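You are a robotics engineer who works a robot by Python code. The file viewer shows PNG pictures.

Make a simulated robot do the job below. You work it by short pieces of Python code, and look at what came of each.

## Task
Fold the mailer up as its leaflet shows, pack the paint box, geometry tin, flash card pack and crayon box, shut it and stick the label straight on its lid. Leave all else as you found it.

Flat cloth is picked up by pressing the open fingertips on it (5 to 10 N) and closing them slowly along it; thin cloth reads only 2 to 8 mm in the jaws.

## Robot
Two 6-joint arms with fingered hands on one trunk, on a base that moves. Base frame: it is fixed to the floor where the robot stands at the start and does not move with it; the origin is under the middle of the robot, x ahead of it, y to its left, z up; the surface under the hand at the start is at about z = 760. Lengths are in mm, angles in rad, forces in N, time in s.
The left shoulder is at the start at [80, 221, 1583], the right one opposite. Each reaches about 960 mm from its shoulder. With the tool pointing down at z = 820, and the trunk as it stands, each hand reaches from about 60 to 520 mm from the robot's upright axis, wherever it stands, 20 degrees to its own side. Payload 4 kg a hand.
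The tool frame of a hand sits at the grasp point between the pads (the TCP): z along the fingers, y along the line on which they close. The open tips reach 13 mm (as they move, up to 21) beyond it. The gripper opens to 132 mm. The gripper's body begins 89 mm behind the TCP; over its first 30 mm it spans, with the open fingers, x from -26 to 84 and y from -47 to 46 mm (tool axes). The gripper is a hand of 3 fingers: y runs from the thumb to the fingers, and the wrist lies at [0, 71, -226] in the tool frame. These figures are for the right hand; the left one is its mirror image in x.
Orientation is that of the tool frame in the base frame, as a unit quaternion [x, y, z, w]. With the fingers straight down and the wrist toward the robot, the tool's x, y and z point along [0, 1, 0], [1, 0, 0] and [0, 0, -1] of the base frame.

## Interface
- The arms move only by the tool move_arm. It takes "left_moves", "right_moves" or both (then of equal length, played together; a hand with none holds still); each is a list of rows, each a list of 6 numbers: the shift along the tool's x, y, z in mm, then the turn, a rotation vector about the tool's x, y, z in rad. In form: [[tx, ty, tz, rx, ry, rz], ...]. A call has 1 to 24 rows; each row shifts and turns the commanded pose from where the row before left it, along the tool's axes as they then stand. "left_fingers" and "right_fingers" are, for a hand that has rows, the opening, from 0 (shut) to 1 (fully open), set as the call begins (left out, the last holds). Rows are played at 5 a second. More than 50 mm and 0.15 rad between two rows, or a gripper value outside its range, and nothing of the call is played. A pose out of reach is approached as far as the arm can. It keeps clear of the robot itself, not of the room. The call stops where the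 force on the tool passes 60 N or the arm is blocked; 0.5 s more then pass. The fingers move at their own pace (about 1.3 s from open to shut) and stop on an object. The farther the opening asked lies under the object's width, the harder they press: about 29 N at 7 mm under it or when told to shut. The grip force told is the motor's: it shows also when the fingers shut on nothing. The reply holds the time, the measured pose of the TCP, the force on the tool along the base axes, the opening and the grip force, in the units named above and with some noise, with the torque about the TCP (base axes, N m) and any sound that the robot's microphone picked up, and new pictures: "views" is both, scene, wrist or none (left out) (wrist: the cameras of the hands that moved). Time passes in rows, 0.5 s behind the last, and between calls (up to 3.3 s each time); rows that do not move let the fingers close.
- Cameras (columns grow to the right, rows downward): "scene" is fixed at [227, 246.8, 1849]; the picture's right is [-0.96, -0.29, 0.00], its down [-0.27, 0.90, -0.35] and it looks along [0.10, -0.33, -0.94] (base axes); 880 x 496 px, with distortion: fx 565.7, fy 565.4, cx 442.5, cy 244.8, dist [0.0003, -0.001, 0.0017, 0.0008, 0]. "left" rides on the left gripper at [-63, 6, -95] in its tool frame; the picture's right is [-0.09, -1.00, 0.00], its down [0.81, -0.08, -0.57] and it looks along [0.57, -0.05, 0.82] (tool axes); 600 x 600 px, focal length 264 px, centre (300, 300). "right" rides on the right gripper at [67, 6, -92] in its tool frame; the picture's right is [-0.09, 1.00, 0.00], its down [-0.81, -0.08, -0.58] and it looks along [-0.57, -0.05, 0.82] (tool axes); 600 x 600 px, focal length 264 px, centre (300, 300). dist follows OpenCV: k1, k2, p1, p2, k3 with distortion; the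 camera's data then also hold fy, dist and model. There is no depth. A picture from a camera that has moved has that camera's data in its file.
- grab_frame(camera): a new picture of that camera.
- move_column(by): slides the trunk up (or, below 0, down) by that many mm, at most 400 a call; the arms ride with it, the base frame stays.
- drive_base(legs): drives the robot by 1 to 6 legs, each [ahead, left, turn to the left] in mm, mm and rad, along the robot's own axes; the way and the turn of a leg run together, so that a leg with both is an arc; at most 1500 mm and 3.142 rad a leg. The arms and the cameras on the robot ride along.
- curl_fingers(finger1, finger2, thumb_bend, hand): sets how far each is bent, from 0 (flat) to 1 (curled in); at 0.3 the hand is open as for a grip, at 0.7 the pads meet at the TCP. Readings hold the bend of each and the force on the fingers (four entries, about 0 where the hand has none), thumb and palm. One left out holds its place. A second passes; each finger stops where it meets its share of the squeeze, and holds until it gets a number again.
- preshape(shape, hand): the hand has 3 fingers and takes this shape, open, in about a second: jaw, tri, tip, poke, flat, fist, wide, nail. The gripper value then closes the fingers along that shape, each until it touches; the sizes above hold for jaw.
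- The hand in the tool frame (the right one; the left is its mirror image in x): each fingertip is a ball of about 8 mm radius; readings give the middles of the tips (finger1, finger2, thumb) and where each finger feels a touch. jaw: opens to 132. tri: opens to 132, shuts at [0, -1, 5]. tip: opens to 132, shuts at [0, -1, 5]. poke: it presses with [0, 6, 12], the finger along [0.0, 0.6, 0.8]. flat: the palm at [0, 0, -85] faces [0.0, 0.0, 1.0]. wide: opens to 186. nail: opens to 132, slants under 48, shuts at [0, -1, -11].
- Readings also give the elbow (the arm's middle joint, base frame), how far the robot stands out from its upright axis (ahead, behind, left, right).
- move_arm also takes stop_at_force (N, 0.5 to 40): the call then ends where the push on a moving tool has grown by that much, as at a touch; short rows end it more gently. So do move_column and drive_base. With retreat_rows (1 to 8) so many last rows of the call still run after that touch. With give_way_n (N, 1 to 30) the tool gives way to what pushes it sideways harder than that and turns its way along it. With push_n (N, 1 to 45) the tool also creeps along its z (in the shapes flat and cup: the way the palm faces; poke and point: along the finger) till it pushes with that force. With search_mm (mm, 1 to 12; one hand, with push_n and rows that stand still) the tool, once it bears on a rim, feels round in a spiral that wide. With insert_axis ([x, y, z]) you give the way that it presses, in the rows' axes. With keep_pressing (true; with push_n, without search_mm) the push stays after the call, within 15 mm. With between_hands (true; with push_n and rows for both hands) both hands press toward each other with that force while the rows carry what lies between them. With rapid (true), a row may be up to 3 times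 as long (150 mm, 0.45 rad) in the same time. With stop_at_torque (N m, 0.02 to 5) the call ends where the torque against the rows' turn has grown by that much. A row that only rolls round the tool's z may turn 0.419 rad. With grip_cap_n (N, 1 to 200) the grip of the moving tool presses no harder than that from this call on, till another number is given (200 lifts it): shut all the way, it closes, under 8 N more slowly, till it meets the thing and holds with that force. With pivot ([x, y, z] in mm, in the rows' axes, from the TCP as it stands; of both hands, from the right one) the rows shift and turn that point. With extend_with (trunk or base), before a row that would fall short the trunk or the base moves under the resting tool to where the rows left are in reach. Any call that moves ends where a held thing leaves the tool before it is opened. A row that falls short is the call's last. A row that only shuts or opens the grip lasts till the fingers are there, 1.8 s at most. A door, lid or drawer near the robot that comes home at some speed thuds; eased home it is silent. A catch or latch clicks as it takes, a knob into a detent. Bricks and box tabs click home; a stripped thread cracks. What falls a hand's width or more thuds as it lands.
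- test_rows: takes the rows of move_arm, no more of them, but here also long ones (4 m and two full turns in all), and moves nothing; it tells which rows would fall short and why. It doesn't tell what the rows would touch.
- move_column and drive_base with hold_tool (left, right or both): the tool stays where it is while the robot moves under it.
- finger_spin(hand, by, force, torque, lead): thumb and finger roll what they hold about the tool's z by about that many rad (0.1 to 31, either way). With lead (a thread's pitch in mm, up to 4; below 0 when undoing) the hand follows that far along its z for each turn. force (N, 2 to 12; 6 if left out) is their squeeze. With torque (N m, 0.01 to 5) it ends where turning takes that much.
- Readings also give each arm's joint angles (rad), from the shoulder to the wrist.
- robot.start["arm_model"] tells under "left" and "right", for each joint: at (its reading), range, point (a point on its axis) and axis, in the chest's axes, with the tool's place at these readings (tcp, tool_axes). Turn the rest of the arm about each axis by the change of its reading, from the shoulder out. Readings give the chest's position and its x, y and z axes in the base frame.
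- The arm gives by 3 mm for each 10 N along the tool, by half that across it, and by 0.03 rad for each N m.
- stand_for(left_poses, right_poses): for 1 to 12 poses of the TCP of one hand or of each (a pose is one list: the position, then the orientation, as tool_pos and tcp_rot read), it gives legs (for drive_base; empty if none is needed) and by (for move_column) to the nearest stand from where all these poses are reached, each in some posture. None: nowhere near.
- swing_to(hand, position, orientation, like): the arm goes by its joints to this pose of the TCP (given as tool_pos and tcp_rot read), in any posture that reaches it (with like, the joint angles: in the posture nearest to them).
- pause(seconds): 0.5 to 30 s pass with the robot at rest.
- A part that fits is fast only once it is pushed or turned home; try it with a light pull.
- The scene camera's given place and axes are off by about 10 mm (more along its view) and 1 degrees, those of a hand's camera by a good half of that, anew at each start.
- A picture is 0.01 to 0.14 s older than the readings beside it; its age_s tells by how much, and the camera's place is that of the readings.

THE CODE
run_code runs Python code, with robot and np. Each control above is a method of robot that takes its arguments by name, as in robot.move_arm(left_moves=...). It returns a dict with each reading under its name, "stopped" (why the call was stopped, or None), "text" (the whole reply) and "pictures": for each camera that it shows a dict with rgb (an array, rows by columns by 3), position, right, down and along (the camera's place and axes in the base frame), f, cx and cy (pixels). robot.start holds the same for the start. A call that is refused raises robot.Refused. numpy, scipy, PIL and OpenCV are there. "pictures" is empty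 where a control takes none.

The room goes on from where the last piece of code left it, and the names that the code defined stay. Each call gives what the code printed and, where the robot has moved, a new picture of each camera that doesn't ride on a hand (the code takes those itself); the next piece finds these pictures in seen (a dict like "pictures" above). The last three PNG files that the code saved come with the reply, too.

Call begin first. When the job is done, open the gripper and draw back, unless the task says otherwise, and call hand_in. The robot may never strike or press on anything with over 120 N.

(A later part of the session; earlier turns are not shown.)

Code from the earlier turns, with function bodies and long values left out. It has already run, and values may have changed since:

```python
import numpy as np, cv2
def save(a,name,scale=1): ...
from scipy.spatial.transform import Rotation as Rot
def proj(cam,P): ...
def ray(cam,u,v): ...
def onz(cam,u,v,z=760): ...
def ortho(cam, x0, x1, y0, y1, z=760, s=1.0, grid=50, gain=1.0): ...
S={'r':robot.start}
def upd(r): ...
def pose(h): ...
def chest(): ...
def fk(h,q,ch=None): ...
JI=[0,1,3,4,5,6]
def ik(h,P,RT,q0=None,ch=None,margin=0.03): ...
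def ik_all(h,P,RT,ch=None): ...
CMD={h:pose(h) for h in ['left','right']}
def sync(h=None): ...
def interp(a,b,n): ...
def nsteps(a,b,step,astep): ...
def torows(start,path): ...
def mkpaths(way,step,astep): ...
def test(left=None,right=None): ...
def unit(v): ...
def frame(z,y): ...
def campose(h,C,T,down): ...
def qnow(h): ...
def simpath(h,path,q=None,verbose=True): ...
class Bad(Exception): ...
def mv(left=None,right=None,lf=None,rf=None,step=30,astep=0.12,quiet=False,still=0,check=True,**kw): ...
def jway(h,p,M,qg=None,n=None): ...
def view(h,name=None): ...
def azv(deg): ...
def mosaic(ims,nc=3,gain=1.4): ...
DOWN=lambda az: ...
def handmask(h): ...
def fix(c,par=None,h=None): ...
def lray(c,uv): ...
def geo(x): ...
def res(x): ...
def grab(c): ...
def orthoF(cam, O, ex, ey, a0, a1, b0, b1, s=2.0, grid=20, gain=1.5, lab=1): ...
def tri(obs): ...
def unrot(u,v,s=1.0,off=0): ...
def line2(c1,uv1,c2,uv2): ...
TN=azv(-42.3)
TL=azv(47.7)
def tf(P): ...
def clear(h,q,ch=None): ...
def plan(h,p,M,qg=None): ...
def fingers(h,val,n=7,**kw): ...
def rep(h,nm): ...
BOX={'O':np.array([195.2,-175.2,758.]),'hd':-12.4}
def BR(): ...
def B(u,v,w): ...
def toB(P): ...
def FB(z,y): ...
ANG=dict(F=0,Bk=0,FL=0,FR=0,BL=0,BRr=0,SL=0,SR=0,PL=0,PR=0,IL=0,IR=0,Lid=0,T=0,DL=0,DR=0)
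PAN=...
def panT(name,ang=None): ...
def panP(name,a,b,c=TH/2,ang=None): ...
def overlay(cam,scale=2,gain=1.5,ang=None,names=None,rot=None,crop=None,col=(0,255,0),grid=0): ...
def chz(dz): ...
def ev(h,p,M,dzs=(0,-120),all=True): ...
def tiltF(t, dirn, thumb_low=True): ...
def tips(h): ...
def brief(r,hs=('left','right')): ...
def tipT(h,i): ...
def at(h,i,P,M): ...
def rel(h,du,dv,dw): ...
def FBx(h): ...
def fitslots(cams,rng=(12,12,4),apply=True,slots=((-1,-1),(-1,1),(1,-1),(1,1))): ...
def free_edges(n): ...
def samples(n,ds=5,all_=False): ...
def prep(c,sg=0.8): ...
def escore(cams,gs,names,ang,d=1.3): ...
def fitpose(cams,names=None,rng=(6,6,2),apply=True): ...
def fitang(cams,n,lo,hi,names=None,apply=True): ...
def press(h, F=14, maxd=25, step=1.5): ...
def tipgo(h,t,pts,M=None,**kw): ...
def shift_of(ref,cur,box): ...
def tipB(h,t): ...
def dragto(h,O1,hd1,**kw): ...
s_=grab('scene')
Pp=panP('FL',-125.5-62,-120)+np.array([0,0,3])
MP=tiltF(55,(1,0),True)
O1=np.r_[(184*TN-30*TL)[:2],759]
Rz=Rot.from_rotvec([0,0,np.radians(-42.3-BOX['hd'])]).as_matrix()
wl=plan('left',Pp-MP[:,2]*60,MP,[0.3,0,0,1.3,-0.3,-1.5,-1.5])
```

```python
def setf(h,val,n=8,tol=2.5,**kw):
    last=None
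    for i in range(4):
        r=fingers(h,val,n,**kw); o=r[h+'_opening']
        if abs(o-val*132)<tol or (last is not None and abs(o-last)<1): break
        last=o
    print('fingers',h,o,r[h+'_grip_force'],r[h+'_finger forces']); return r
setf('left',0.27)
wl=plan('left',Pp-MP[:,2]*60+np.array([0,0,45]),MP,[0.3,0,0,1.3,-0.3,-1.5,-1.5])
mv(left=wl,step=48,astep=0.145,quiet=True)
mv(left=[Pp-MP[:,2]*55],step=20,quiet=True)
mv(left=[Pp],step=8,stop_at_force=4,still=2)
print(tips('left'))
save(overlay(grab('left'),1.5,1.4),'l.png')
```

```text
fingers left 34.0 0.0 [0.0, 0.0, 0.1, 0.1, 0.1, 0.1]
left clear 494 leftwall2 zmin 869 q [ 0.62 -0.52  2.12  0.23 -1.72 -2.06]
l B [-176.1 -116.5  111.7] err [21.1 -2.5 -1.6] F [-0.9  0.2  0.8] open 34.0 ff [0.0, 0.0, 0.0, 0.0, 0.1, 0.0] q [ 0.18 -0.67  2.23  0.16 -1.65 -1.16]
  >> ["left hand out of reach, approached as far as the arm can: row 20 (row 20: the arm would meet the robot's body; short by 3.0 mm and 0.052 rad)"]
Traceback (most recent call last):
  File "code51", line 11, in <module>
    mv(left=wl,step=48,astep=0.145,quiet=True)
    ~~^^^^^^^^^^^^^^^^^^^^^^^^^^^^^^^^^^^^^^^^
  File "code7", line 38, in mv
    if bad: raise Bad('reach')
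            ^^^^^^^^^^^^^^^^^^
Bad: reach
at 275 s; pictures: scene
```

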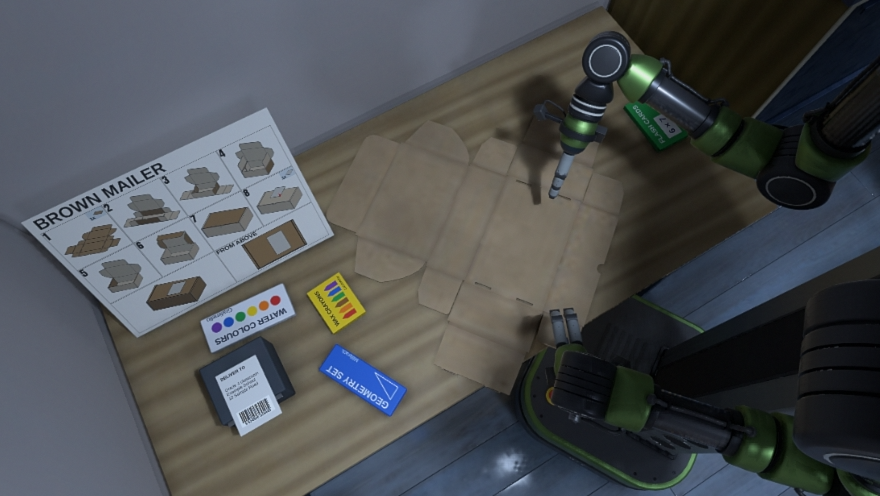

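```python
def goto(N,Lt,hd=-42.3,**kw):
    x,y,th=S['r']['robot x, y, heading']; T=(N*TN+Lt*TL)[:2]-np.array([x,y])
    a=T@np.array([np.cos(th),np.sin(th)]); l=T@np.array([-np.sin(th),np.cos(th)]); dt=np.radians(hd)-th
    legs=[]
    if np.hypot(a,l)>3: legs.append([float(a),float(l),0])
    if abs(dt)>0.01: legs.append([0,0,float(dt)])
    r=upd(robot.drive_base(legs=legs,**kw)); 
    sync(); brief(r); print(r['robot x, y, heading'],tf(r['robot x, y, heading']))
goto(-300,-30)
ev('left',Pp-MP[:,2]*60,MP,(0,)); ev('left',O1+Rz@(Pp-BOX['O']),Rz@MP,(0,))
wl=plan('left',Pp-MP[:,2]*60+np.array([0,0,45]),MP,[0.3,0,0,1.3,-0.3,-1.5,-1.5]); print([toB(x[0]).round() for x in wl])
```

```text
l B [-274.1 -181.   111.1] err [0. 0. 0.] F [ 0.4  0.3 -0.4] open 34.0 ff [0.1, 0.1, 0.0, 0.0, 0.0, 0.0] q [ 0.18 -0.67  2.23  0.16 -1.65 -1.16]
r B [  55.6 -259.   104.1] err [0. 0. 0.] F [0.8 0.2 0.1] open 131.7 ff [0.1, 0.0, 0.1, 0.0, 0.0, 0.0] q [ 0.07 -0.17  1.95  0.7  -1.84  1.55]
[-242.7, 182.1, -0.743] [-302.  -29.]
left [-229. -119.   70.] 0 [([0.18, -0.56, 2.01, 0.24, -1.34, -1.15], 494)]
left [-246.  -63.   36.] 0 [([0.35, -0.18, 1.64, 0.25, -1.55, -1.94], 45)]
left clear 494 leftwall2 zmin 870 q [ 0.18 -0.58  2.15  0.24 -1.46 -1.12]
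[array([-251., -150.,  111.]), array([-229., -119.,  115.])]
at 279 s; pictures: scene
```

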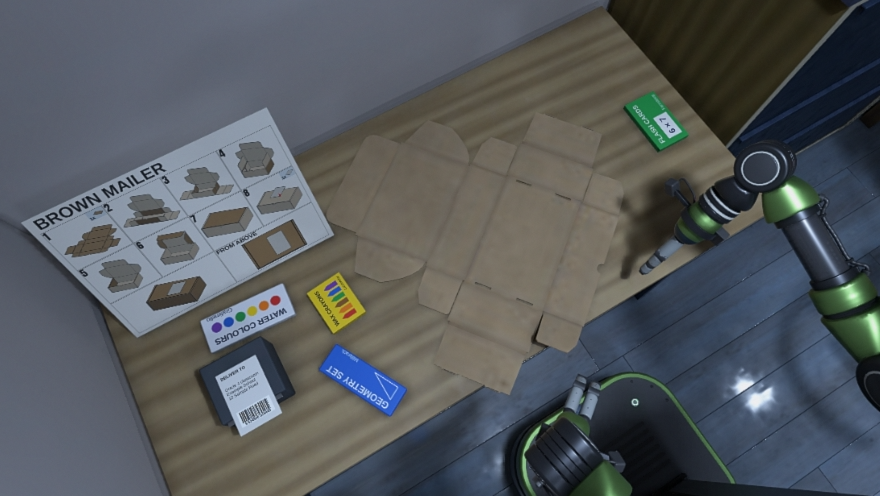

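```python
r=test(left=[(Pp-MP[:,2]*60+np.array([0,0,45]),MP),Pp-MP[:,2]*55,Pp,(O1+Rz@(Pp-BOX['O']),Rz@MP)])
if 'fall short' not in r['text']:
    mv(left=wl,step=30,astep=0.12,quiet=True)
    mv(left=[Pp-MP[:,2]*55],step=20,quiet=True)
    mv(left=[Pp],step=8,stop_at_force=4,still=2)
    print(tips('left'))
save(overlay(grab('left'),1.5,1.4),'l.png')
```

```text
every row is in reach
left fingertips at the last pose, as now bent (base frame): [[128.0, 60.0, 812.0], [146.0, 44.0, 812.0], [158.0, 76.0, 770.0]]
l B [-178.2 -117.3   34.7] err [ 1.6  1.3 -1. ] F [-0.8 -0.2 -0.3] open 34.0 ff [0.0, 0.0, 0.0, 0.0, 0.0, 0.1] q [-0.04 -0.46  1.85  0.22 -1.23 -0.94]
[[-157.8 -129.3   52.2]
 [-158.1 -105.9   52.4]
 [-190.7 -116.9   10.5]]
at 285 s; pictures: scene, l.png
```

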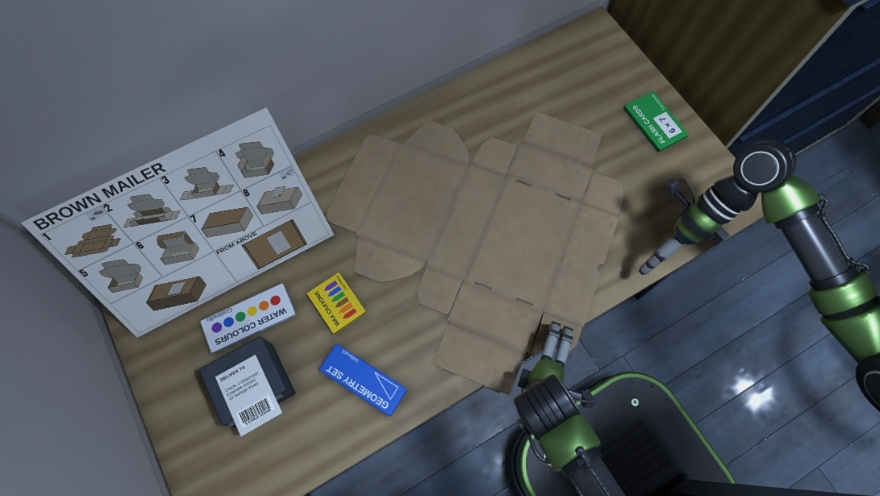

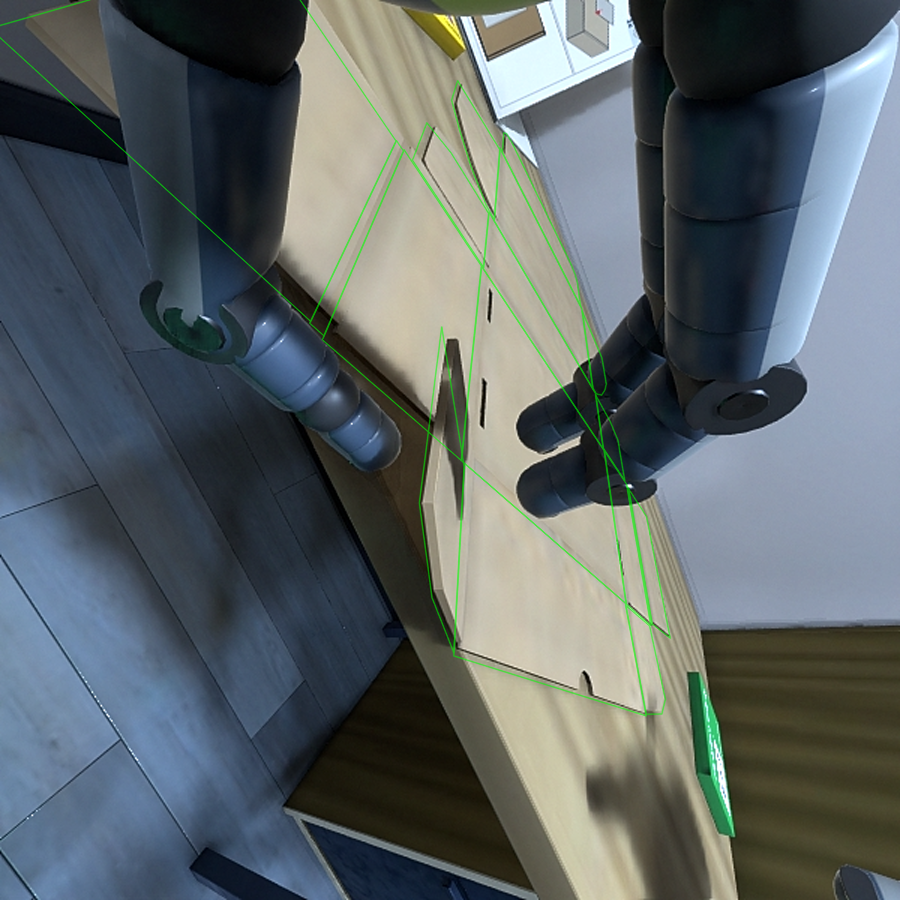

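```python
r=setf('left',0.0,n=8,grip_cap_n=12); brief(r,['left'])
dragto('left',BOX['O']-45*TN,-10)
s_=grab('scene'); fitpose([s_],rng=(15,15,3))
```

```text
fingers left 0.0 12.0 [5.8, 5.8, 0.1, 0.0, 11.3, 0.0]
l B [-178.  -117.    34.6] err [ 1.7  1.7 -1.1] F [-0.1  0.8  0.9] open 0.0 ff [5.8, 5.8, 0.1, 0.0, 11.3, 0.0] q [-0.04 -0.46  1.85  0.22 -1.22 -0.94]
l B [-213.7 -139.9   35.2] err [ 1.1  1.4 -0.5] F [0.4 0.4 0.3] open 0.0 ff [6.1, 6.2, 0.0, 0.1, 11.7, 0.0] q [ 0.08 -0.54  1.89  0.25 -1.23 -1.14]
pose fit [-6.02  8.67  2.75] [ 163.5 -149.2  759. ] -7.25
at 290 s; pictures: scene
```

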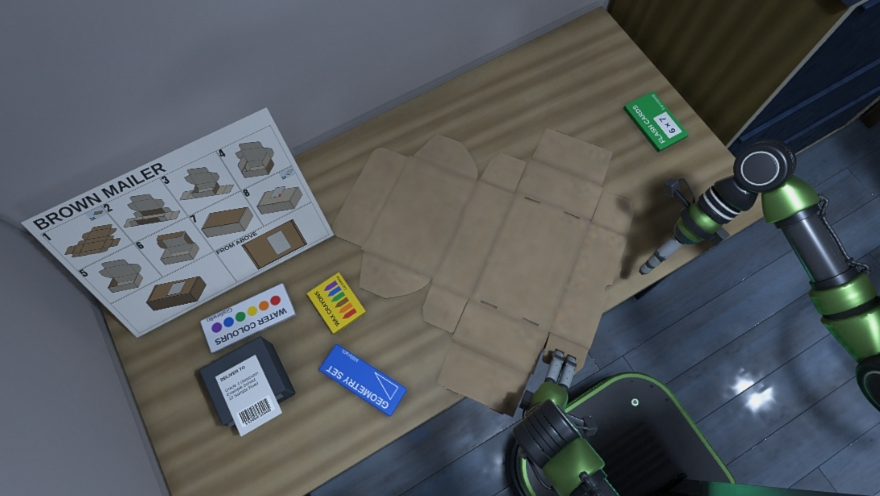

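```python
r=fingers('left',0.0,3,grip_cap_n=25)
for k in range(2):
    dragto('left',BOX['O']+(O1-BOX['O'])*(0.4 if k==0 else 0.6),BOX['hd']-13)
    s_=grab('scene'); fitpose([s_],rng=(21,21,6))
print(tf(BOX['O']))
```

```text
l B [-201.7  -92.5   35.4] err [-1.1  2.  -0.3] F [-0.2 -0.6  0.5] open 0.0 ff [13.3, 11.3, 0.0, 0.1, 24.4, 0.0] q [ 0.28 -0.43  1.83  0.27 -1.39 -1.55]
pose fit [-14.76  16.81   5.74] [ 165.3 -139.9  759. ] -14.51
l B [-188.7 -101.9   34.1] err [ 0.   1.4 -1.6] F [-0.2  1.3  0.3] open 0.0 ff [14.5, 11.9, 0.0, 0.0, 25.8, 0.0] q [ 0.33 -0.31  1.74  0.26 -1.49 -1.81]
pose fit [-12.99  17.37   5.99] [ 157.1 -140.1  759. ] -21.52
[210.   2.]
at 296 s; pictures: scene
```

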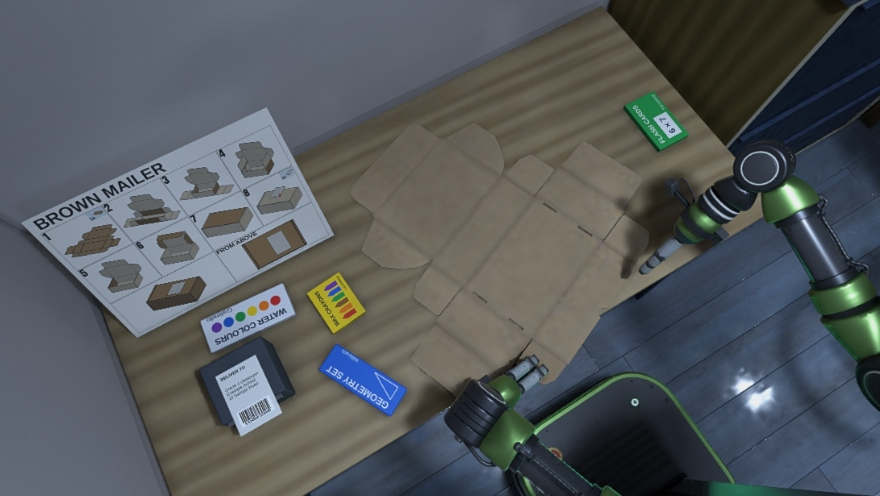

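```python
a=grab('left')
setf('left',0.27)
b=grab('left'); s_=grab('scene'); fitpose([s_,b],rng=(6,6,2)); fitang([b,s_],'F',-3,30,['F','FR']); fitang([b,s_],'FL',5,70)
save(np.hstack([overlay(a,1.5,1.2),overlay(b,1.5,1.2)]),'l.png')
```

```text
fingers left 35.5 0.0 [0.1, 0.0, 0.0, 0.1, 0.0, 0.0]
pose fit [1.47 1.08 0.15] [ 157.5 -141.8  759. ] -21.37
F -0.5 score 128.7 median 105.5
FL 35.5 score 61.9 median 50.3
at 299 s; pictures: scene, l.png
```

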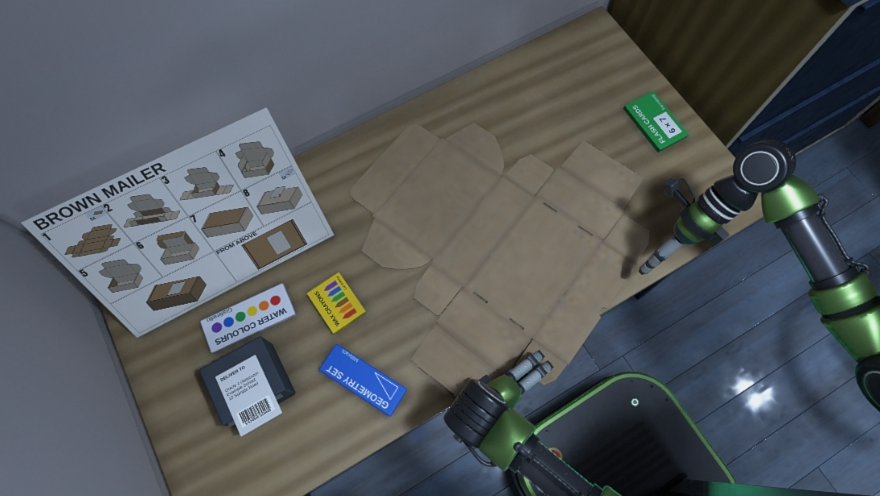

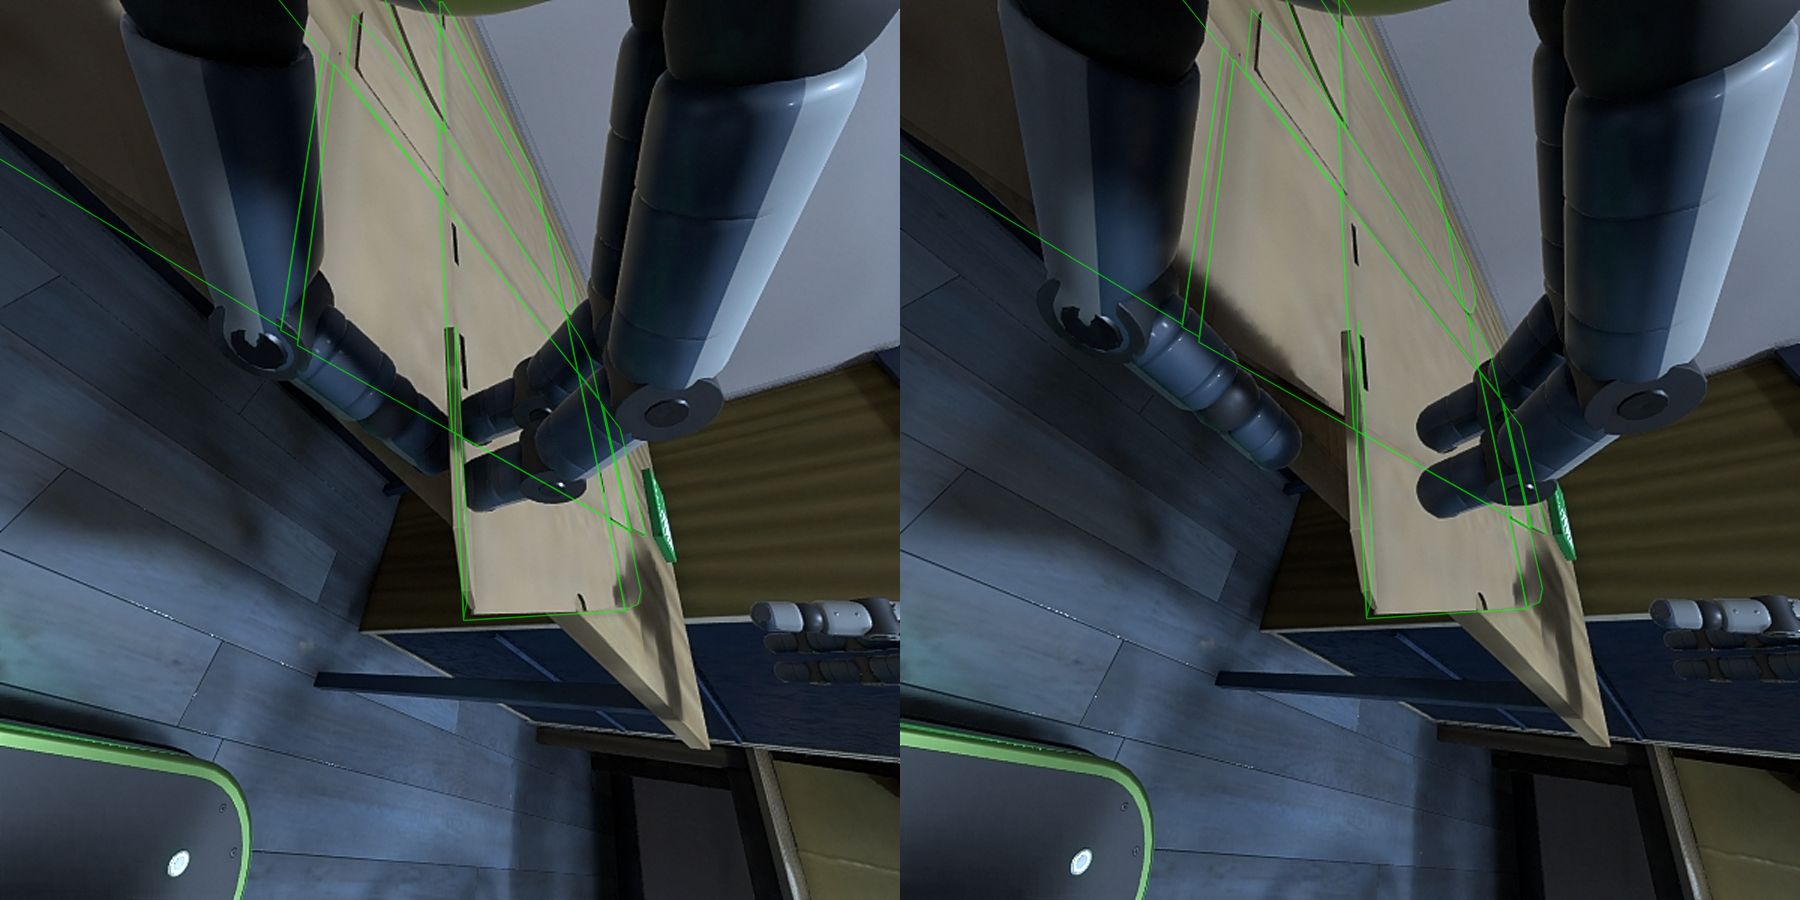

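```python
RZ=lambda d:Rot.from_rotvec([0,0,np.radians(d)]).as_matrix()
def eardrag(Ot,hdt,eff=0.55):
    dh=(hdt-BOX['hd'])/eff
    Pe=panP('FL',-125.5-60,-122); M0=RZ(-dh/2)@tiltF(90-ANG['FL'],(1,0),True)
    mv(left=[(Pe,M0)],step=6,astep=0.05,quiet=True)
    setf('left',0.0,grip_cap_n=25)
    Pt=np.r_[Ot[:2],759]+RZ(hdt-BOX['hd'])@(Pe-BOX['O'])
    mv(left=[(Pt,RZ(dh)@M0)],step=5,astep=0.03,still=2)
    setf('left',0.27)
    BOX['O']=np.r_[Ot[:2],759]; BOX['hd']=hdt
    s_=grab('scene'); fitpose([s_],rng=(21,21,6)); print(tf(BOX['O']))
eardrag((BOX['O']+O1)/2,-32)
eardrag(O1,-42.3)
```

```text
fingers left 2.9 25.0 [13.1, 10.4, 0.0, 0.0, 22.6, 0.0]
l B [-184.1 -101.5   33.8] err [ 0.3  5.2 -1.7] F [-1.1  0.2  0.2] open 2.6 ff [13.5, 10.3, 0.0, 0.0, 22.8, 0.1] q [ 0.33 -0.23  1.68  0.25 -1.53 -1.91]
fingers left 36.4 0.1 [0.0, 0.0, 0.0, 0.1, 0.0, 0.0]
pose fit [-1.76  3.26  1.08] [ 140.4 -144.2  759. ] -30.92
[201. -12.]
fingers left 0.9 24.7 [12.7, 10.2, 0.1, 0.0, 22.2, 0.1]
l B [-178.2 -101.    34.9] err [ 2.7  4.5 -0.6] F [ 0.2  0.3 -0.1] open 1.3 ff [13.9, 10.0, 0.1, 0.0, 23.2, 0.0] q [ 0.3  -0.13  1.59  0.23 -1.57 -2.05]
fingers left 35.9 0.0 [0.1, 0.1, 0.0, 0.1, 0.0, 0.1]
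pose fit [ 5.31 -4.94 -1.74] [ 108.7 -146.6  759. ] -44.04
[179. -35.]
at 322 s; pictures: scene
```

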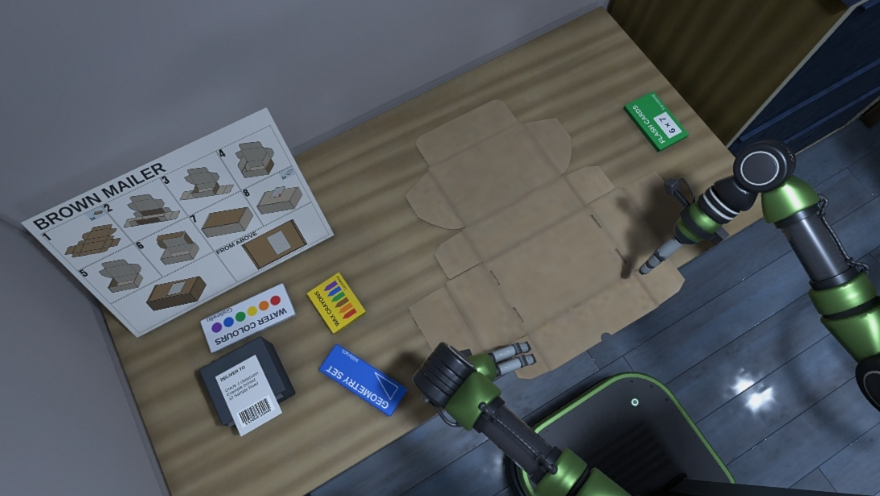

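```python
mv(left=[CMD['left'][0]-CMD['left'][1][:,2]*55],step=15,quiet=True)
mv(left=[B(-230,-190,110)],step=30,quiet=True)
MRh=tiltF(0,(-1,0),False)
mv(right=plan('right',B(0,35,90),MRh),step=45,astep=0.14,quiet=True)
b=grab('right'); s_=grab('scene'); fitpose([s_,b],rng=(6,6,2))
mv(right=[(B(0,35,22),MRh)],step=15,still=2,quiet=True)
press('right',26)
upd(robot.curl_fingers(finger1=0.3,finger2=0.3,thumb_bend=0.68,hand='left')); upd(robot.pause(seconds=2)); print(S['r']['left_fingertips'])
tL=tipT('left',2); MLs=tiltF(38,(0,1))
wl=plan('left',*at('left',tL,B(-45,-195,70),MLs)); print([toB(x[0]).round() for x in wl])
print('table edge v at u=-45:',(55-B(-45,0,0)@TN)/(BR()[:,1]@TN))
test(left=[wl[-1],at('left',tL,B(-45,-190,-12),MLs),at('left',tL,B(-45,-72,53),MLs)]);
```

```text
right clear 144 table4 zmin 847 q [-0.33  0.21  1.47  0.65 -1.43  1.91]
pose fit [0.11 0.52 0.02] [ 109.  -147.1  759. ] -44.02
press right [-0.7 35.9 13.7] [ 2.  -4.8 26.2] [7.2, 7.3, 0.0, 0.1, 12.2, 0.1]
[[-12.6, 72.6, 5.3], [12.7, 74.6, 4.7], [0.4, -13.7, 3.8]]
left clear 113 table4 zmin 837 q [-0.9  -0.43  2.07  0.03 -1.66  0.88]
[array([-220., -182.,  109.]), array([-210., -174.,  108.]), array([-200., -167.,  106.]), array([-190., -160.,  105.]), array([-180., -153.,  103.]), array([-171., -148.,  101.]), array([-162., -143.,   99.]), array([-153., -138.,   97.]), array([-144., -134.,   95.]), array([-136., -131.,   93.]), array([-128., -128.,   91.]), array([-120., -126.,   90.]), array([-113., -125.,   88.]), array([-106., -124.,   86.]), array([ -99., -124.,   85.]), array([ -93., -124.,   83.]), array([ -87., -125.,   82.]), array([ -81., -127.,   81.]), array([ -76., -129.,   80.]), array([ -71., -131.,   79.]), array([ -67., -135.,   79.]), array([ -63., -138.,   79.]), array([ -59.,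 -143.,   78.]), array([ -56., -147.,   78.]), array([ -53., -153.,   79.]), array([ -51., -159.,   79.]), array([ -49., -165.,   79.]), array([ -47., -172.,   80.]), array([ -46., -179.,   81.]), array([ -45., -187.,   81.])]
table edge v at u=-45: -125.98702922123472
left hand would fall short: row 1, 2, 3, 4 (row 1: the arm would meet the robot's body; short by 44.0 mm and 0.367 rad; another posture of the arm reaches the last pose; with extend_with the robot looks for a place from which the rows are in reach)
left fingertips at the last pose, as now bent (base frame): [[96.0, -120.0, 865.0], [116.0, -107.0, 865.0], [67.0, -58.0, 812.0]]
at 341 s; pictures: scene
```

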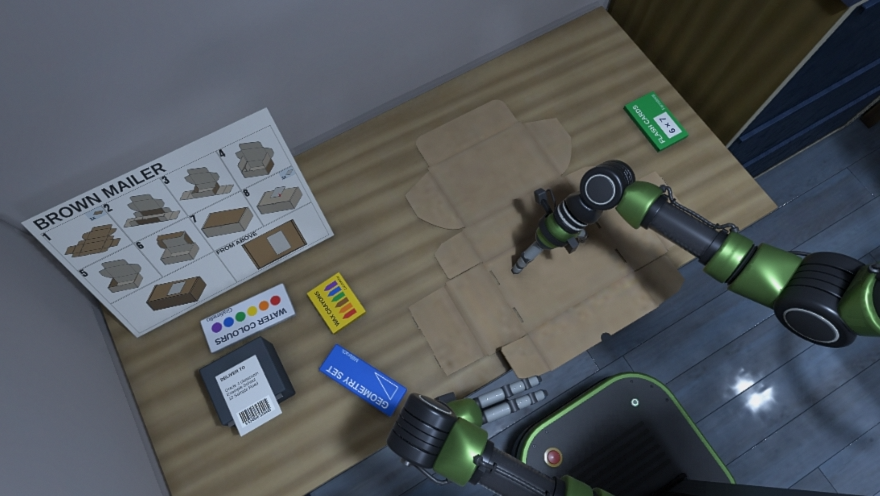

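```python
r=test(left=wl[1::2]+[wl[-1],at('left',tL,B(-45,-190,-12),MLs),at('left',tL,B(-45,-72,53),MLs)])
qs=simpath('left',wl)
for q in qs[::4]:
    P,M,pts=fk('left',q); cp,cR=chest(); print(q[JI].round(2),((pts[3]-cp)@cR).round(),((pts[5]-cp)@cR).round())
print(((fk('left',[0.18,-0.67,0,2.23,0.16,-1.65,-1.16])[2][3]-cp)@cR).round())
```

```text
every row is in reach
left fingertips at the last pose, as now bent (base frame): [[96.0, -120.0, 865.0], [116.0, -107.0, 865.0], [67.0, -57.0, 812.0]]
[ 0.56 -0.31  1.97  0.21 -1.79 -2.03] [  11.  178. -368.] [ 302.  362. -376.]
[ 0.36 -0.33  1.98  0.18 -1.77 -1.63] [  -2.  190. -367.] [ 320.  312. -376.]
[ 0.16 -0.35  1.99  0.16 -1.75 -1.23] [ -13.  206. -365.] [ 327.  261. -376.]
[-0.04 -0.36  2.01  0.13 -1.74 -0.83] [ -20.  225. -364.] [ 324.  210. -375.]
[-0.24 -0.38  2.02  0.11 -1.72 -0.43] [ -23.  245. -362.] [ 311.  162. -375.]
[-0.45 -0.4   2.04  0.08 -1.7  -0.03] [ -21.  268. -360.] [ 289.  120. -374.]
[-0.65 -0.41  2.05  0.06 -1.68  0.37] [ -15.  290. -358.] [ 259.   83. -373.]
[-0.85 -0.43  2.06  0.04 -1.66  0.78] [  -3.  312. -356.] [ 224.   54. -373.]
[-122.  184. -318.]
at 341 s; pictures: scene
```

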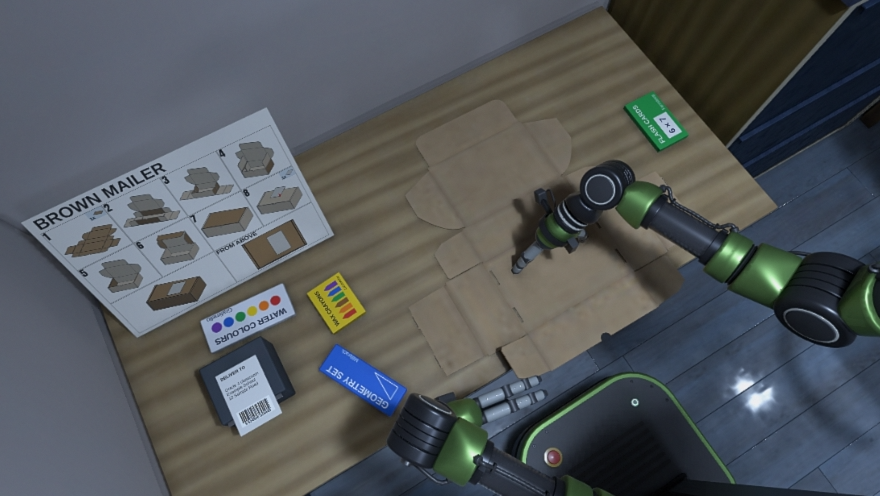

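```python
mv(left=wl,step=48,astep=0.145,quiet=True)
tipgo('left',tL,[(-45,-188,-13)],step=15)
tipgo('left',tL,[(-45,-148,-13)],step=6,stop_at_force=5)
def arcF(th,d0=66,rho=9.5):
    t=np.radians(th); d=d0-8*t
    return np.array([-45,-82-d*np.cos(t)-rho*np.sin(t),1.5+d*np.sin(t)-rho*np.cos(t)])
prev=0
for th in [5,10,20,30,45,60,75,90]:
    r=tipgo('left',tL,[arcF(a_) for a_ in np.linspace(prev,th,5)[1:]],step=6); prev=th
    if np.linalg.norm(FBx('left'))>12: break
save(overlay(grab('left'),1.5,1.3,ang=dict(ANG,F=prev)),'l.png')
```

```text
l tip [ -59.2 -205.3  -13. ] F [ 0.5 -0.8 -0.2] [0.0, 0.0, 0.0, 0.0, 0.0, 0.0] | other F [ 0.5 -2.2 26.9]
l tip [ -52.  -168.1  -13.7] F [ 0.8 -0.   0.1] [0.0, 0.1, 0.0, 0.0, 0.1, 0.1] | other F [ 1.5 -3.8 26.9]
l tip [ -50.4 -167.    -2.9] F [-0.2  0.5 -0.4] [0.0, 0.1, 0.0, 0.2, 0.4, 0.1] | other F [ 0.5 -3.4 27.2]
l tip [ -50.3 -166.2    2.6] F [ 1.1  0.6 -0.7] [0.0, 0.0, 0.0, 0.1, 1.5, 0.1] | other F [ 1.6 -2.4 26.7]
l tip [ -51.7 -167.4   14.9] F [-0.7 -8.5 -0.4] [0.0, 0.1, 0.1, 0.0, 12.7, 0.1] | other F [-0.8 -0.9 25.9]
l tip [ -50.7 -164.8   23.8] F [-1.4 -9.9 -1. ] [0.1, 0.0, 0.0, 0.0, 19.1, 0.1] | other F [ 0.9  1.1 24.3]
l tip [ -50.1 -158.3   36.4] F [ -5.7 -14.5  -0.5] [0.1, 0.1, 0.1, 0.0, 23.5, 0.1] | other F [ 2.6  4.7 22.1]
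at 361 s; pictures: scene, l.png
```

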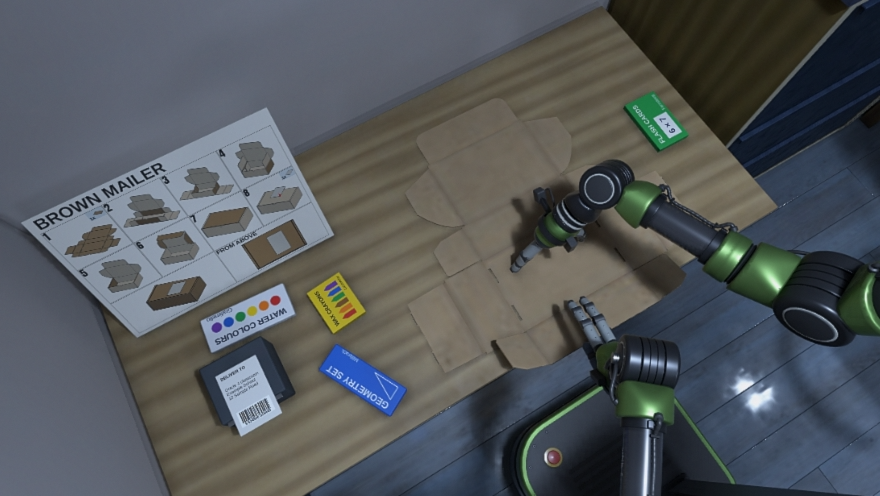

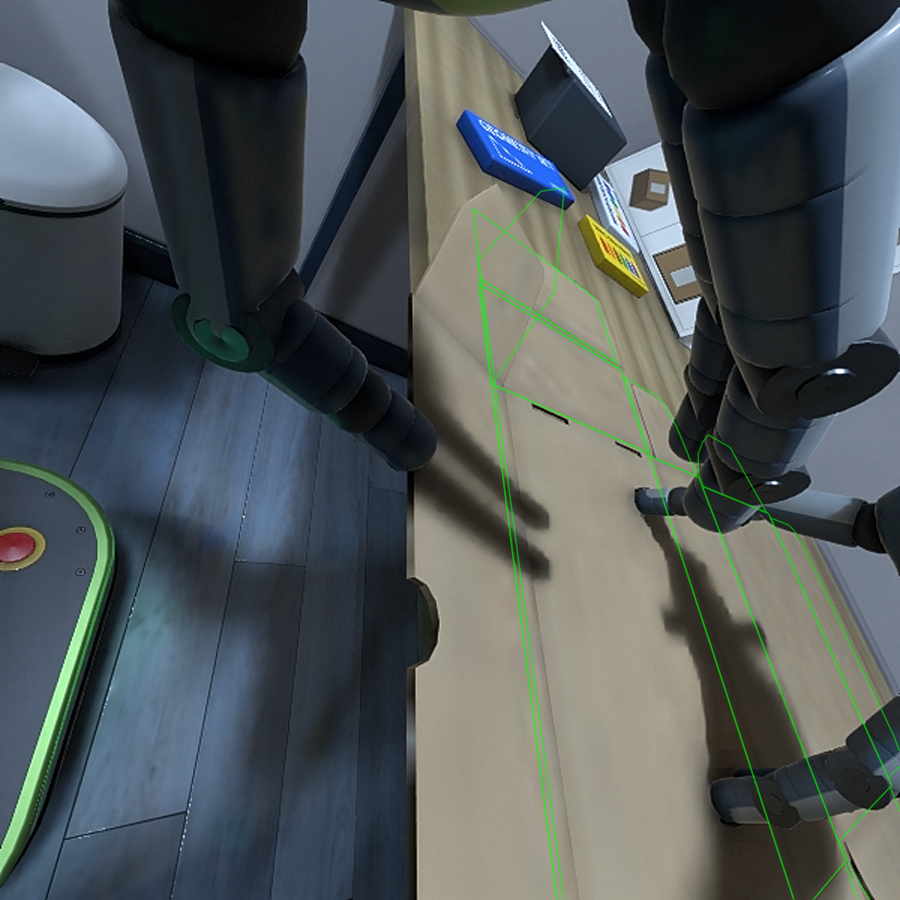

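```python
p,M=pose('left'); print(toB(p),toB(CMD['left'][0]),np.degrees(Rot.from_matrix(M@CMD['left'][1].T).as_rotvec()))
p2,M2=pose('right'); print(toB(p2),toB(CMD['right'][0]),np.degrees(Rot.from_matrix(M2@CMD['right'][1].T).as_rotvec()))
r=mv(left=[rel('left',0,-20,-12)],step=4,still=2,check=False); 
r=mv(left=[rel('left',0,-25,0)],step=8,still=2,check=False); print(r['text'])
p,M=pose('left'); print(toB(p),toB(CMD['left'][0]),np.degrees(Rot.from_matrix(M@CMD['left'][1].T).as_rotvec()))
```

```text
[ -48.10092345 -149.91374033   47.7       ] [ -44.60000787 -122.48792838   48.43751862] [  0.66353469   0.45561463 -10.83732837]
[-3.0721384  39.34443919 16.4       ] [-4.07327789e-15  3.50000000e+01  2.20500000e+00] [-0.68270532 -0.46555871 -0.01249617]
l B [ -47.8 -162.4   36.2] err [ -3.2 -19.9  -0.2] F [-0.8  0.2  1.1] open 64.6 ff [0.0, 0.1, 0.0, 0.1, 0.0, 0.0] q [-0.76 -0.42  1.92  0.02 -1.53  0.55]
l B [ -53.7 -186.    35. ] err [ -9.1 -18.5  -1.4] F [ 0.4  0.5 -0.1] open 64.6 ff [0.1, 0.1, 0.0, 0.0, 0.1, 0.0] q [-0.82 -0.48  1.96  0.02 -1.51  0.6 ]
time_s: 364.6
left_tool_pos: [12.6, 20.8, 794.0]
left_tcp_rot: [0.901, 0.284, 0.097, 0.312]
left_ft_force: [0.1, -0.6, -0.1]
left_mean force: [-0.22, -0.05, 0.0]
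left_torque: [-0.01, 0.0, 0.0]
left_opening: 64.6
left_grip_force: 0.0
left_shape: fingers
left_bend: [0.3, 0.3, 0.69]
left_finger forces: [0.1, 0.1, 0.0, 0.0, 0.1, 0.0]
left_fingertips: [[-12.6, 72.6, 5.3], [12.7, 74.6, 4.7], [-0.3, -4.9, -0.2]]
left_joint angles: [-0.822, -0.475, 0.0, 1.96, 0.019, -1.511, 0.602]
left_elbow: [-39.1, 427.2, 1084.6]
right_tool_pos: [139.5, -172.4, 775.1]
right_tcp_rot: [0.927, -0.374, 0.005, 0.005]
right_ft_force: [0.7, -3.0, 25.0]
right_mean force: [1.52, -2.87, 25.21]
right_torque: [-0.23, 0.2, 0.07]
right_opening: 131.7
right_grip_force: 0.0
right_shape: jaw
right_bend: [0.3, 0.3, 0.3]
right_finger forces: [5.9, 8.4, 0.1, 0.0, 11.0, 0.1]
right_fingertips: [[11.7, 73.8, 5.5], [-11.6, 74.6, 4.5], [0.2, -76.0, 3.7]]
right_touch: [[10.5, 75.2, 10.3], [-13.3, 76.7, 10.6], [0.1, -74.7, 10.4]]
right_joint angles: [-0.328, 0.246, 0.0, 1.201, 0.681, -1.241, 1.761]
right_elbow: [-217.0, -87.6, 1079.2]
left joints allow a turn about the tool's z of: [4.014, -2.094]
trunk travel left (down, up): [-687.0, 153.0]
robot x, y, heading: [-242.7, 182.1, -0.743]
stands out: [610.0, 290.0, 399.0, 311.0]
chest position: [-244.8, 181.6, 1435.1]
chest axes: [[0.7374, -0.6754, 0.0004], [0.6754, 0.7374, -0.0002], [-0.0002, 0.0005, 1.0]]
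[ -53.7377421  -185.95588616   35.        ] [ -44.60000787 -167.48792838   36.43751862] [-2.09425638e-01  4.19805641e-03 -1.10361342e+01]
at 365 s; pictures: scene
```

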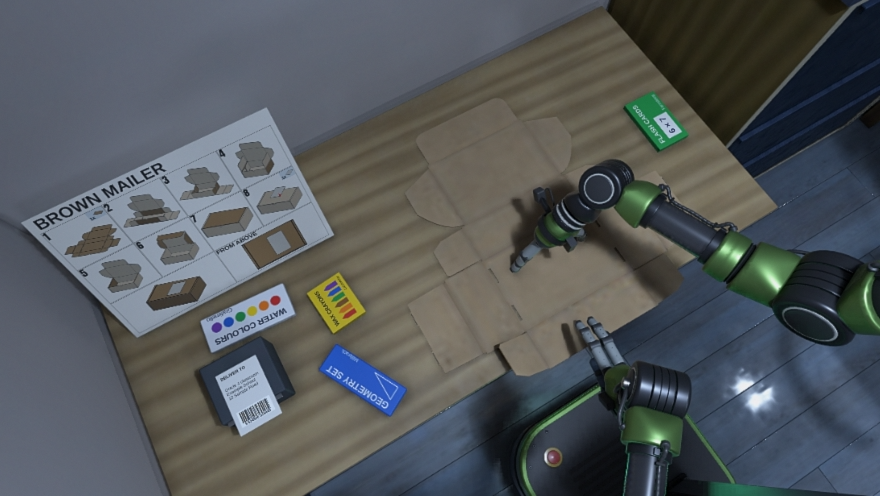

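```python
_mv=mv
def mv(left=None,right=None,rs=True,**kw):
    hs=[h for h,w in (('left',left),('right',right)) if w is not None]
    if rs:
        for h in hs:
            p,M=pose(h); e=np.linalg.norm(p-CMD[h][0]); a=Rot.from_matrix(M.T@CMD[h][1]).magnitude()
            if np.linalg.norm(S['r'][h+'_ft_force'])<1.6 and (e>3 or a>0.016):
                if e>6 or a>0.03: print('RESYNC',h,round(e,1),round(a,3))
                sync(h)
    r=_mv(left=left,right=right,**kw)
    extra=[l for l in r['text'].split('\n') if not any(l.startswith(k) for k in ('left_','right_','time_s','trunk travel','robot x','stands out','chest','left joints allow','right joints allow'))]
    if extra and kw.get('quiet') and not r['stopped']: print('  >>>',extra)
    return r
sync('left')
upd(robot.curl_fingers(finger1=0.3,finger2=0.3,thumb_bend=0.5,hand='left')); upd(robot.curl_fingers(finger1=0.3,finger2=0.3,thumb_bend=0.68,hand='left')); upd(robot.pause(seconds=1.5)); print(S['r']['left_fingertips'])
tL=tipT('left',2)
tipgo('left',tL,[(-45,-195,20)],MLs,step=10)
a=grab('left'); s_=grab('scene'); names=[n for n in PAN if n not in('F','FL','FR')]
fitpose([s_],names,rng=(9,9,3)); fitang([a,s_],'F',-3,30,['F','FR']); fitang([a,s_],'FL',5,70)
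save(overlay(a,1.5,1.3),'l.png')
```

```text
[[-12.6, 72.6, 5.3], [12.7, 74.6, 4.7], [0.3, -12.5, 3.6]]
l tip [ -45.1 -196.2   19.7] F [ 0.8  0.5 -0.1] [0.1, 0.0, 0.1, 0.0, 0.0, 0.1] | other F [ 2.1  2.9 26.3]
pose fit [ 0.27  3.14 -0.49] [ 111.  -149.4  759. ] -44.51
F 4.5 score 113.1 median 82.9
FL 33.0 score 52.1 median 37.7
at 369 s; pictures: scene, l.png
```

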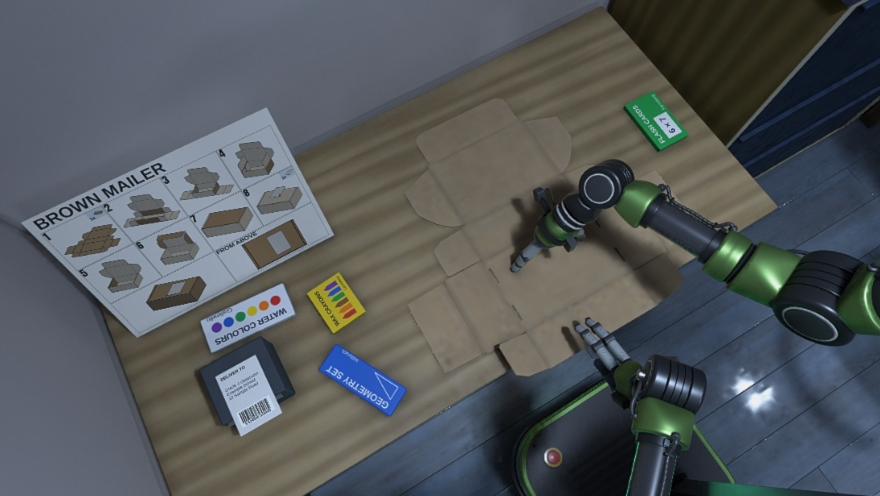

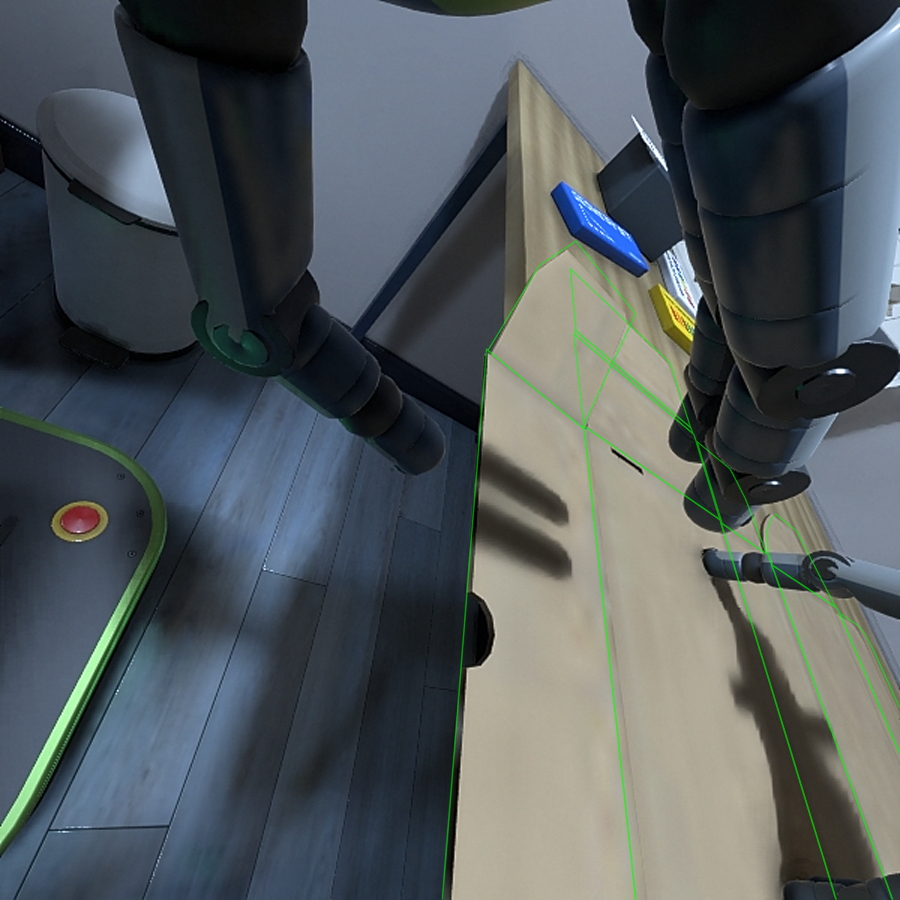

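```python
tipgo('left',tL,[(-45,-188,-12)],step=15)
tipgo('left',tL,[(-45,-148,-12)],step=6,stop_at_force=5)
prev=0
for th in [10,20,30,45,60,75,90]:
    r=tipgo('left',tL,[arcF(a_) for a_ in np.linspace(prev,th,5)[1:]],step=6,rs=False); prev=th
    if np.linalg.norm(FBx('left'))>12: break
save(overlay(grab('left'),1.5,1.3,ang=dict(ANG,F=prev)),'l.png')
```

```text
l tip [ -44.7 -190.   -11.5] F [ 0.6 -0.4  0.7] [0.0, 0.0, 0.0, 0.0, 0.0, 0.0] | other F [ 1.3  3.2 26.3]
l tip [ -43.3 -148.5  -11.5] F [-0.5 -0.3  0. ] [0.0, 0.1, 0.1, 0.0, 0.0, 0.0] | other F [ 0.3  2.4 25.5]
l tip [ -44.6 -147.6    3.2] F [ 0.1 -0.4 -1.8] [0.0, 0.1, 0.0, 0.1, 2.1, 0.1] | other F [ 0.4  2.5 27. ]
l tip [ -44.7 -145.6   13.8] F [-0.9 -3.5 -3. ] [0.0, 0.0, 0.0, 0.0, 3.2, 0.0] | other F [ 1.2  3.  26.4]
l tip [ -45.6 -142.8   24.8] F [ 1.  -4.1 -3.5] [0.1, 0.0, 0.0, 0.1, 5.1, 0.0] | other F [-0.5  2.9 24. ]
l tip [ -43.7 -132.7   37.3] F [-0.7 -5.9 -2.8] [0.1, 0.0, 0.0, 0.0, 5.4, 0.0] | other F [ 0.5  3.5 25.5]
l tip [ -44.3 -120.5   47.7] F [ 1.7 -5.2 -1.7] [0.0, 0.0, 0.0, 0.0, 4.9, 0.0] | other F [ 0.7  2.6 24.7]
l tip [ -45.9 -107.1   54.9] F [ 0.9 -6.2  0.1] [0.1, 0.1, 0.0, 0.1, 4.7, 0.0] | other F [ 0.3  3.4 24.9]
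l tip [-45.4 -93.5  57.3] F [ 0.2 -5.3  1. ] [0.0, 0.1, 0.0, 0.0, 4.4, 0.0] | other F [ 0.4  2.7 25.3]
at 384 s; pictures: scene, l.png
```

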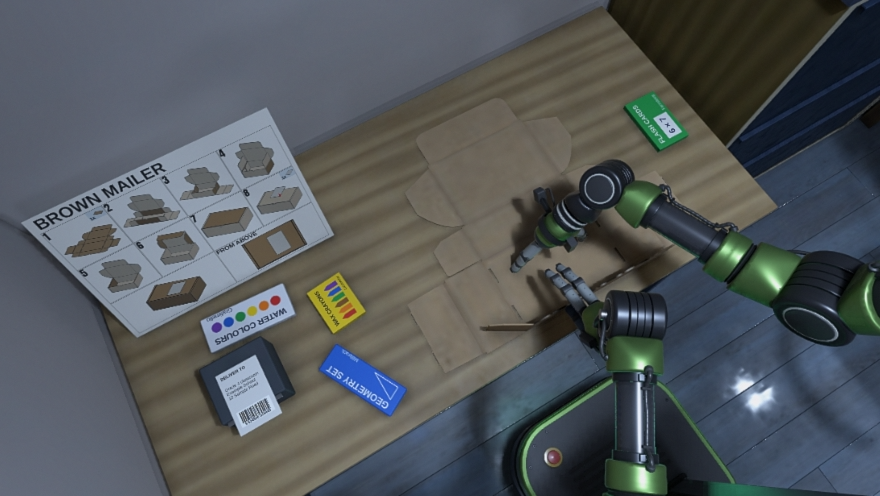

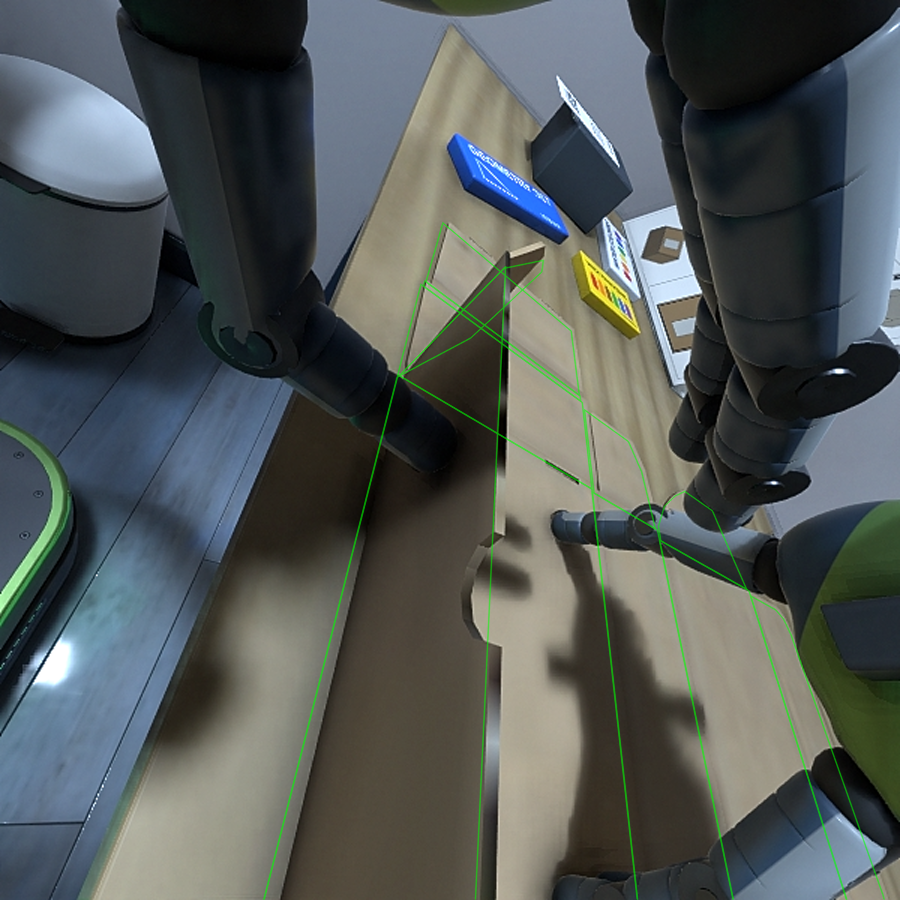

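```python
fitpose([grab('scene')],names,rng=(6,6,2))
for th in [100,110]:
    r=tipgo('left',tL,[arcF(a_) for a_ in np.linspace(prev,th,4)[1:]],step=6,rs=False); prev=th
a=grab('left'); fitang([a,grab('scene')],'F',80,130,['F','FR'])
tipgo('left',tL,[arcF(a_) for a_ in np.linspace(prev,70,8)[1:]]+[(-45,-135,70)],step=8)
a=grab('left'); s_=grab('scene'); b=grab('right'); fitang([a,s_,b],'F',60,130,['F','FR'])
save(np.hstack([overlay(a,1.5,1.3),overlay(b,1.5,1.1)]),'l.png')
```

```text
pose fit [-0.02 -0.09 -0.03] [ 111.  -149.4  759. ] -44.54
l tip [-45.  -87.1  56.7] F [-0.8 -9.   2.5] [0.0, 0.0, 0.0, 0.0, 9.1, 0.1] | other F [ 0.1  3.3 24.5]
l tip [-46.5 -82.3  59.2] F [ -0.2 -19.7   9.3] [0.1, 0.1, 0.0, 0.0, 20.2, 0.0] | other F [ 1.9  7.2 24.3]
F 102.5 score 98.9 median 61.5
l tip [ -43.8 -137.2   69.9] F [0.4 0.1 0.2] [0.0, 0.1, 0.0, 0.0, 0.0, 0.1] | other F [ 1.3  2.8 25.8]
F 68.0 score 116.4 median 70.9
at 390 s; pictures: scene, l.png
```

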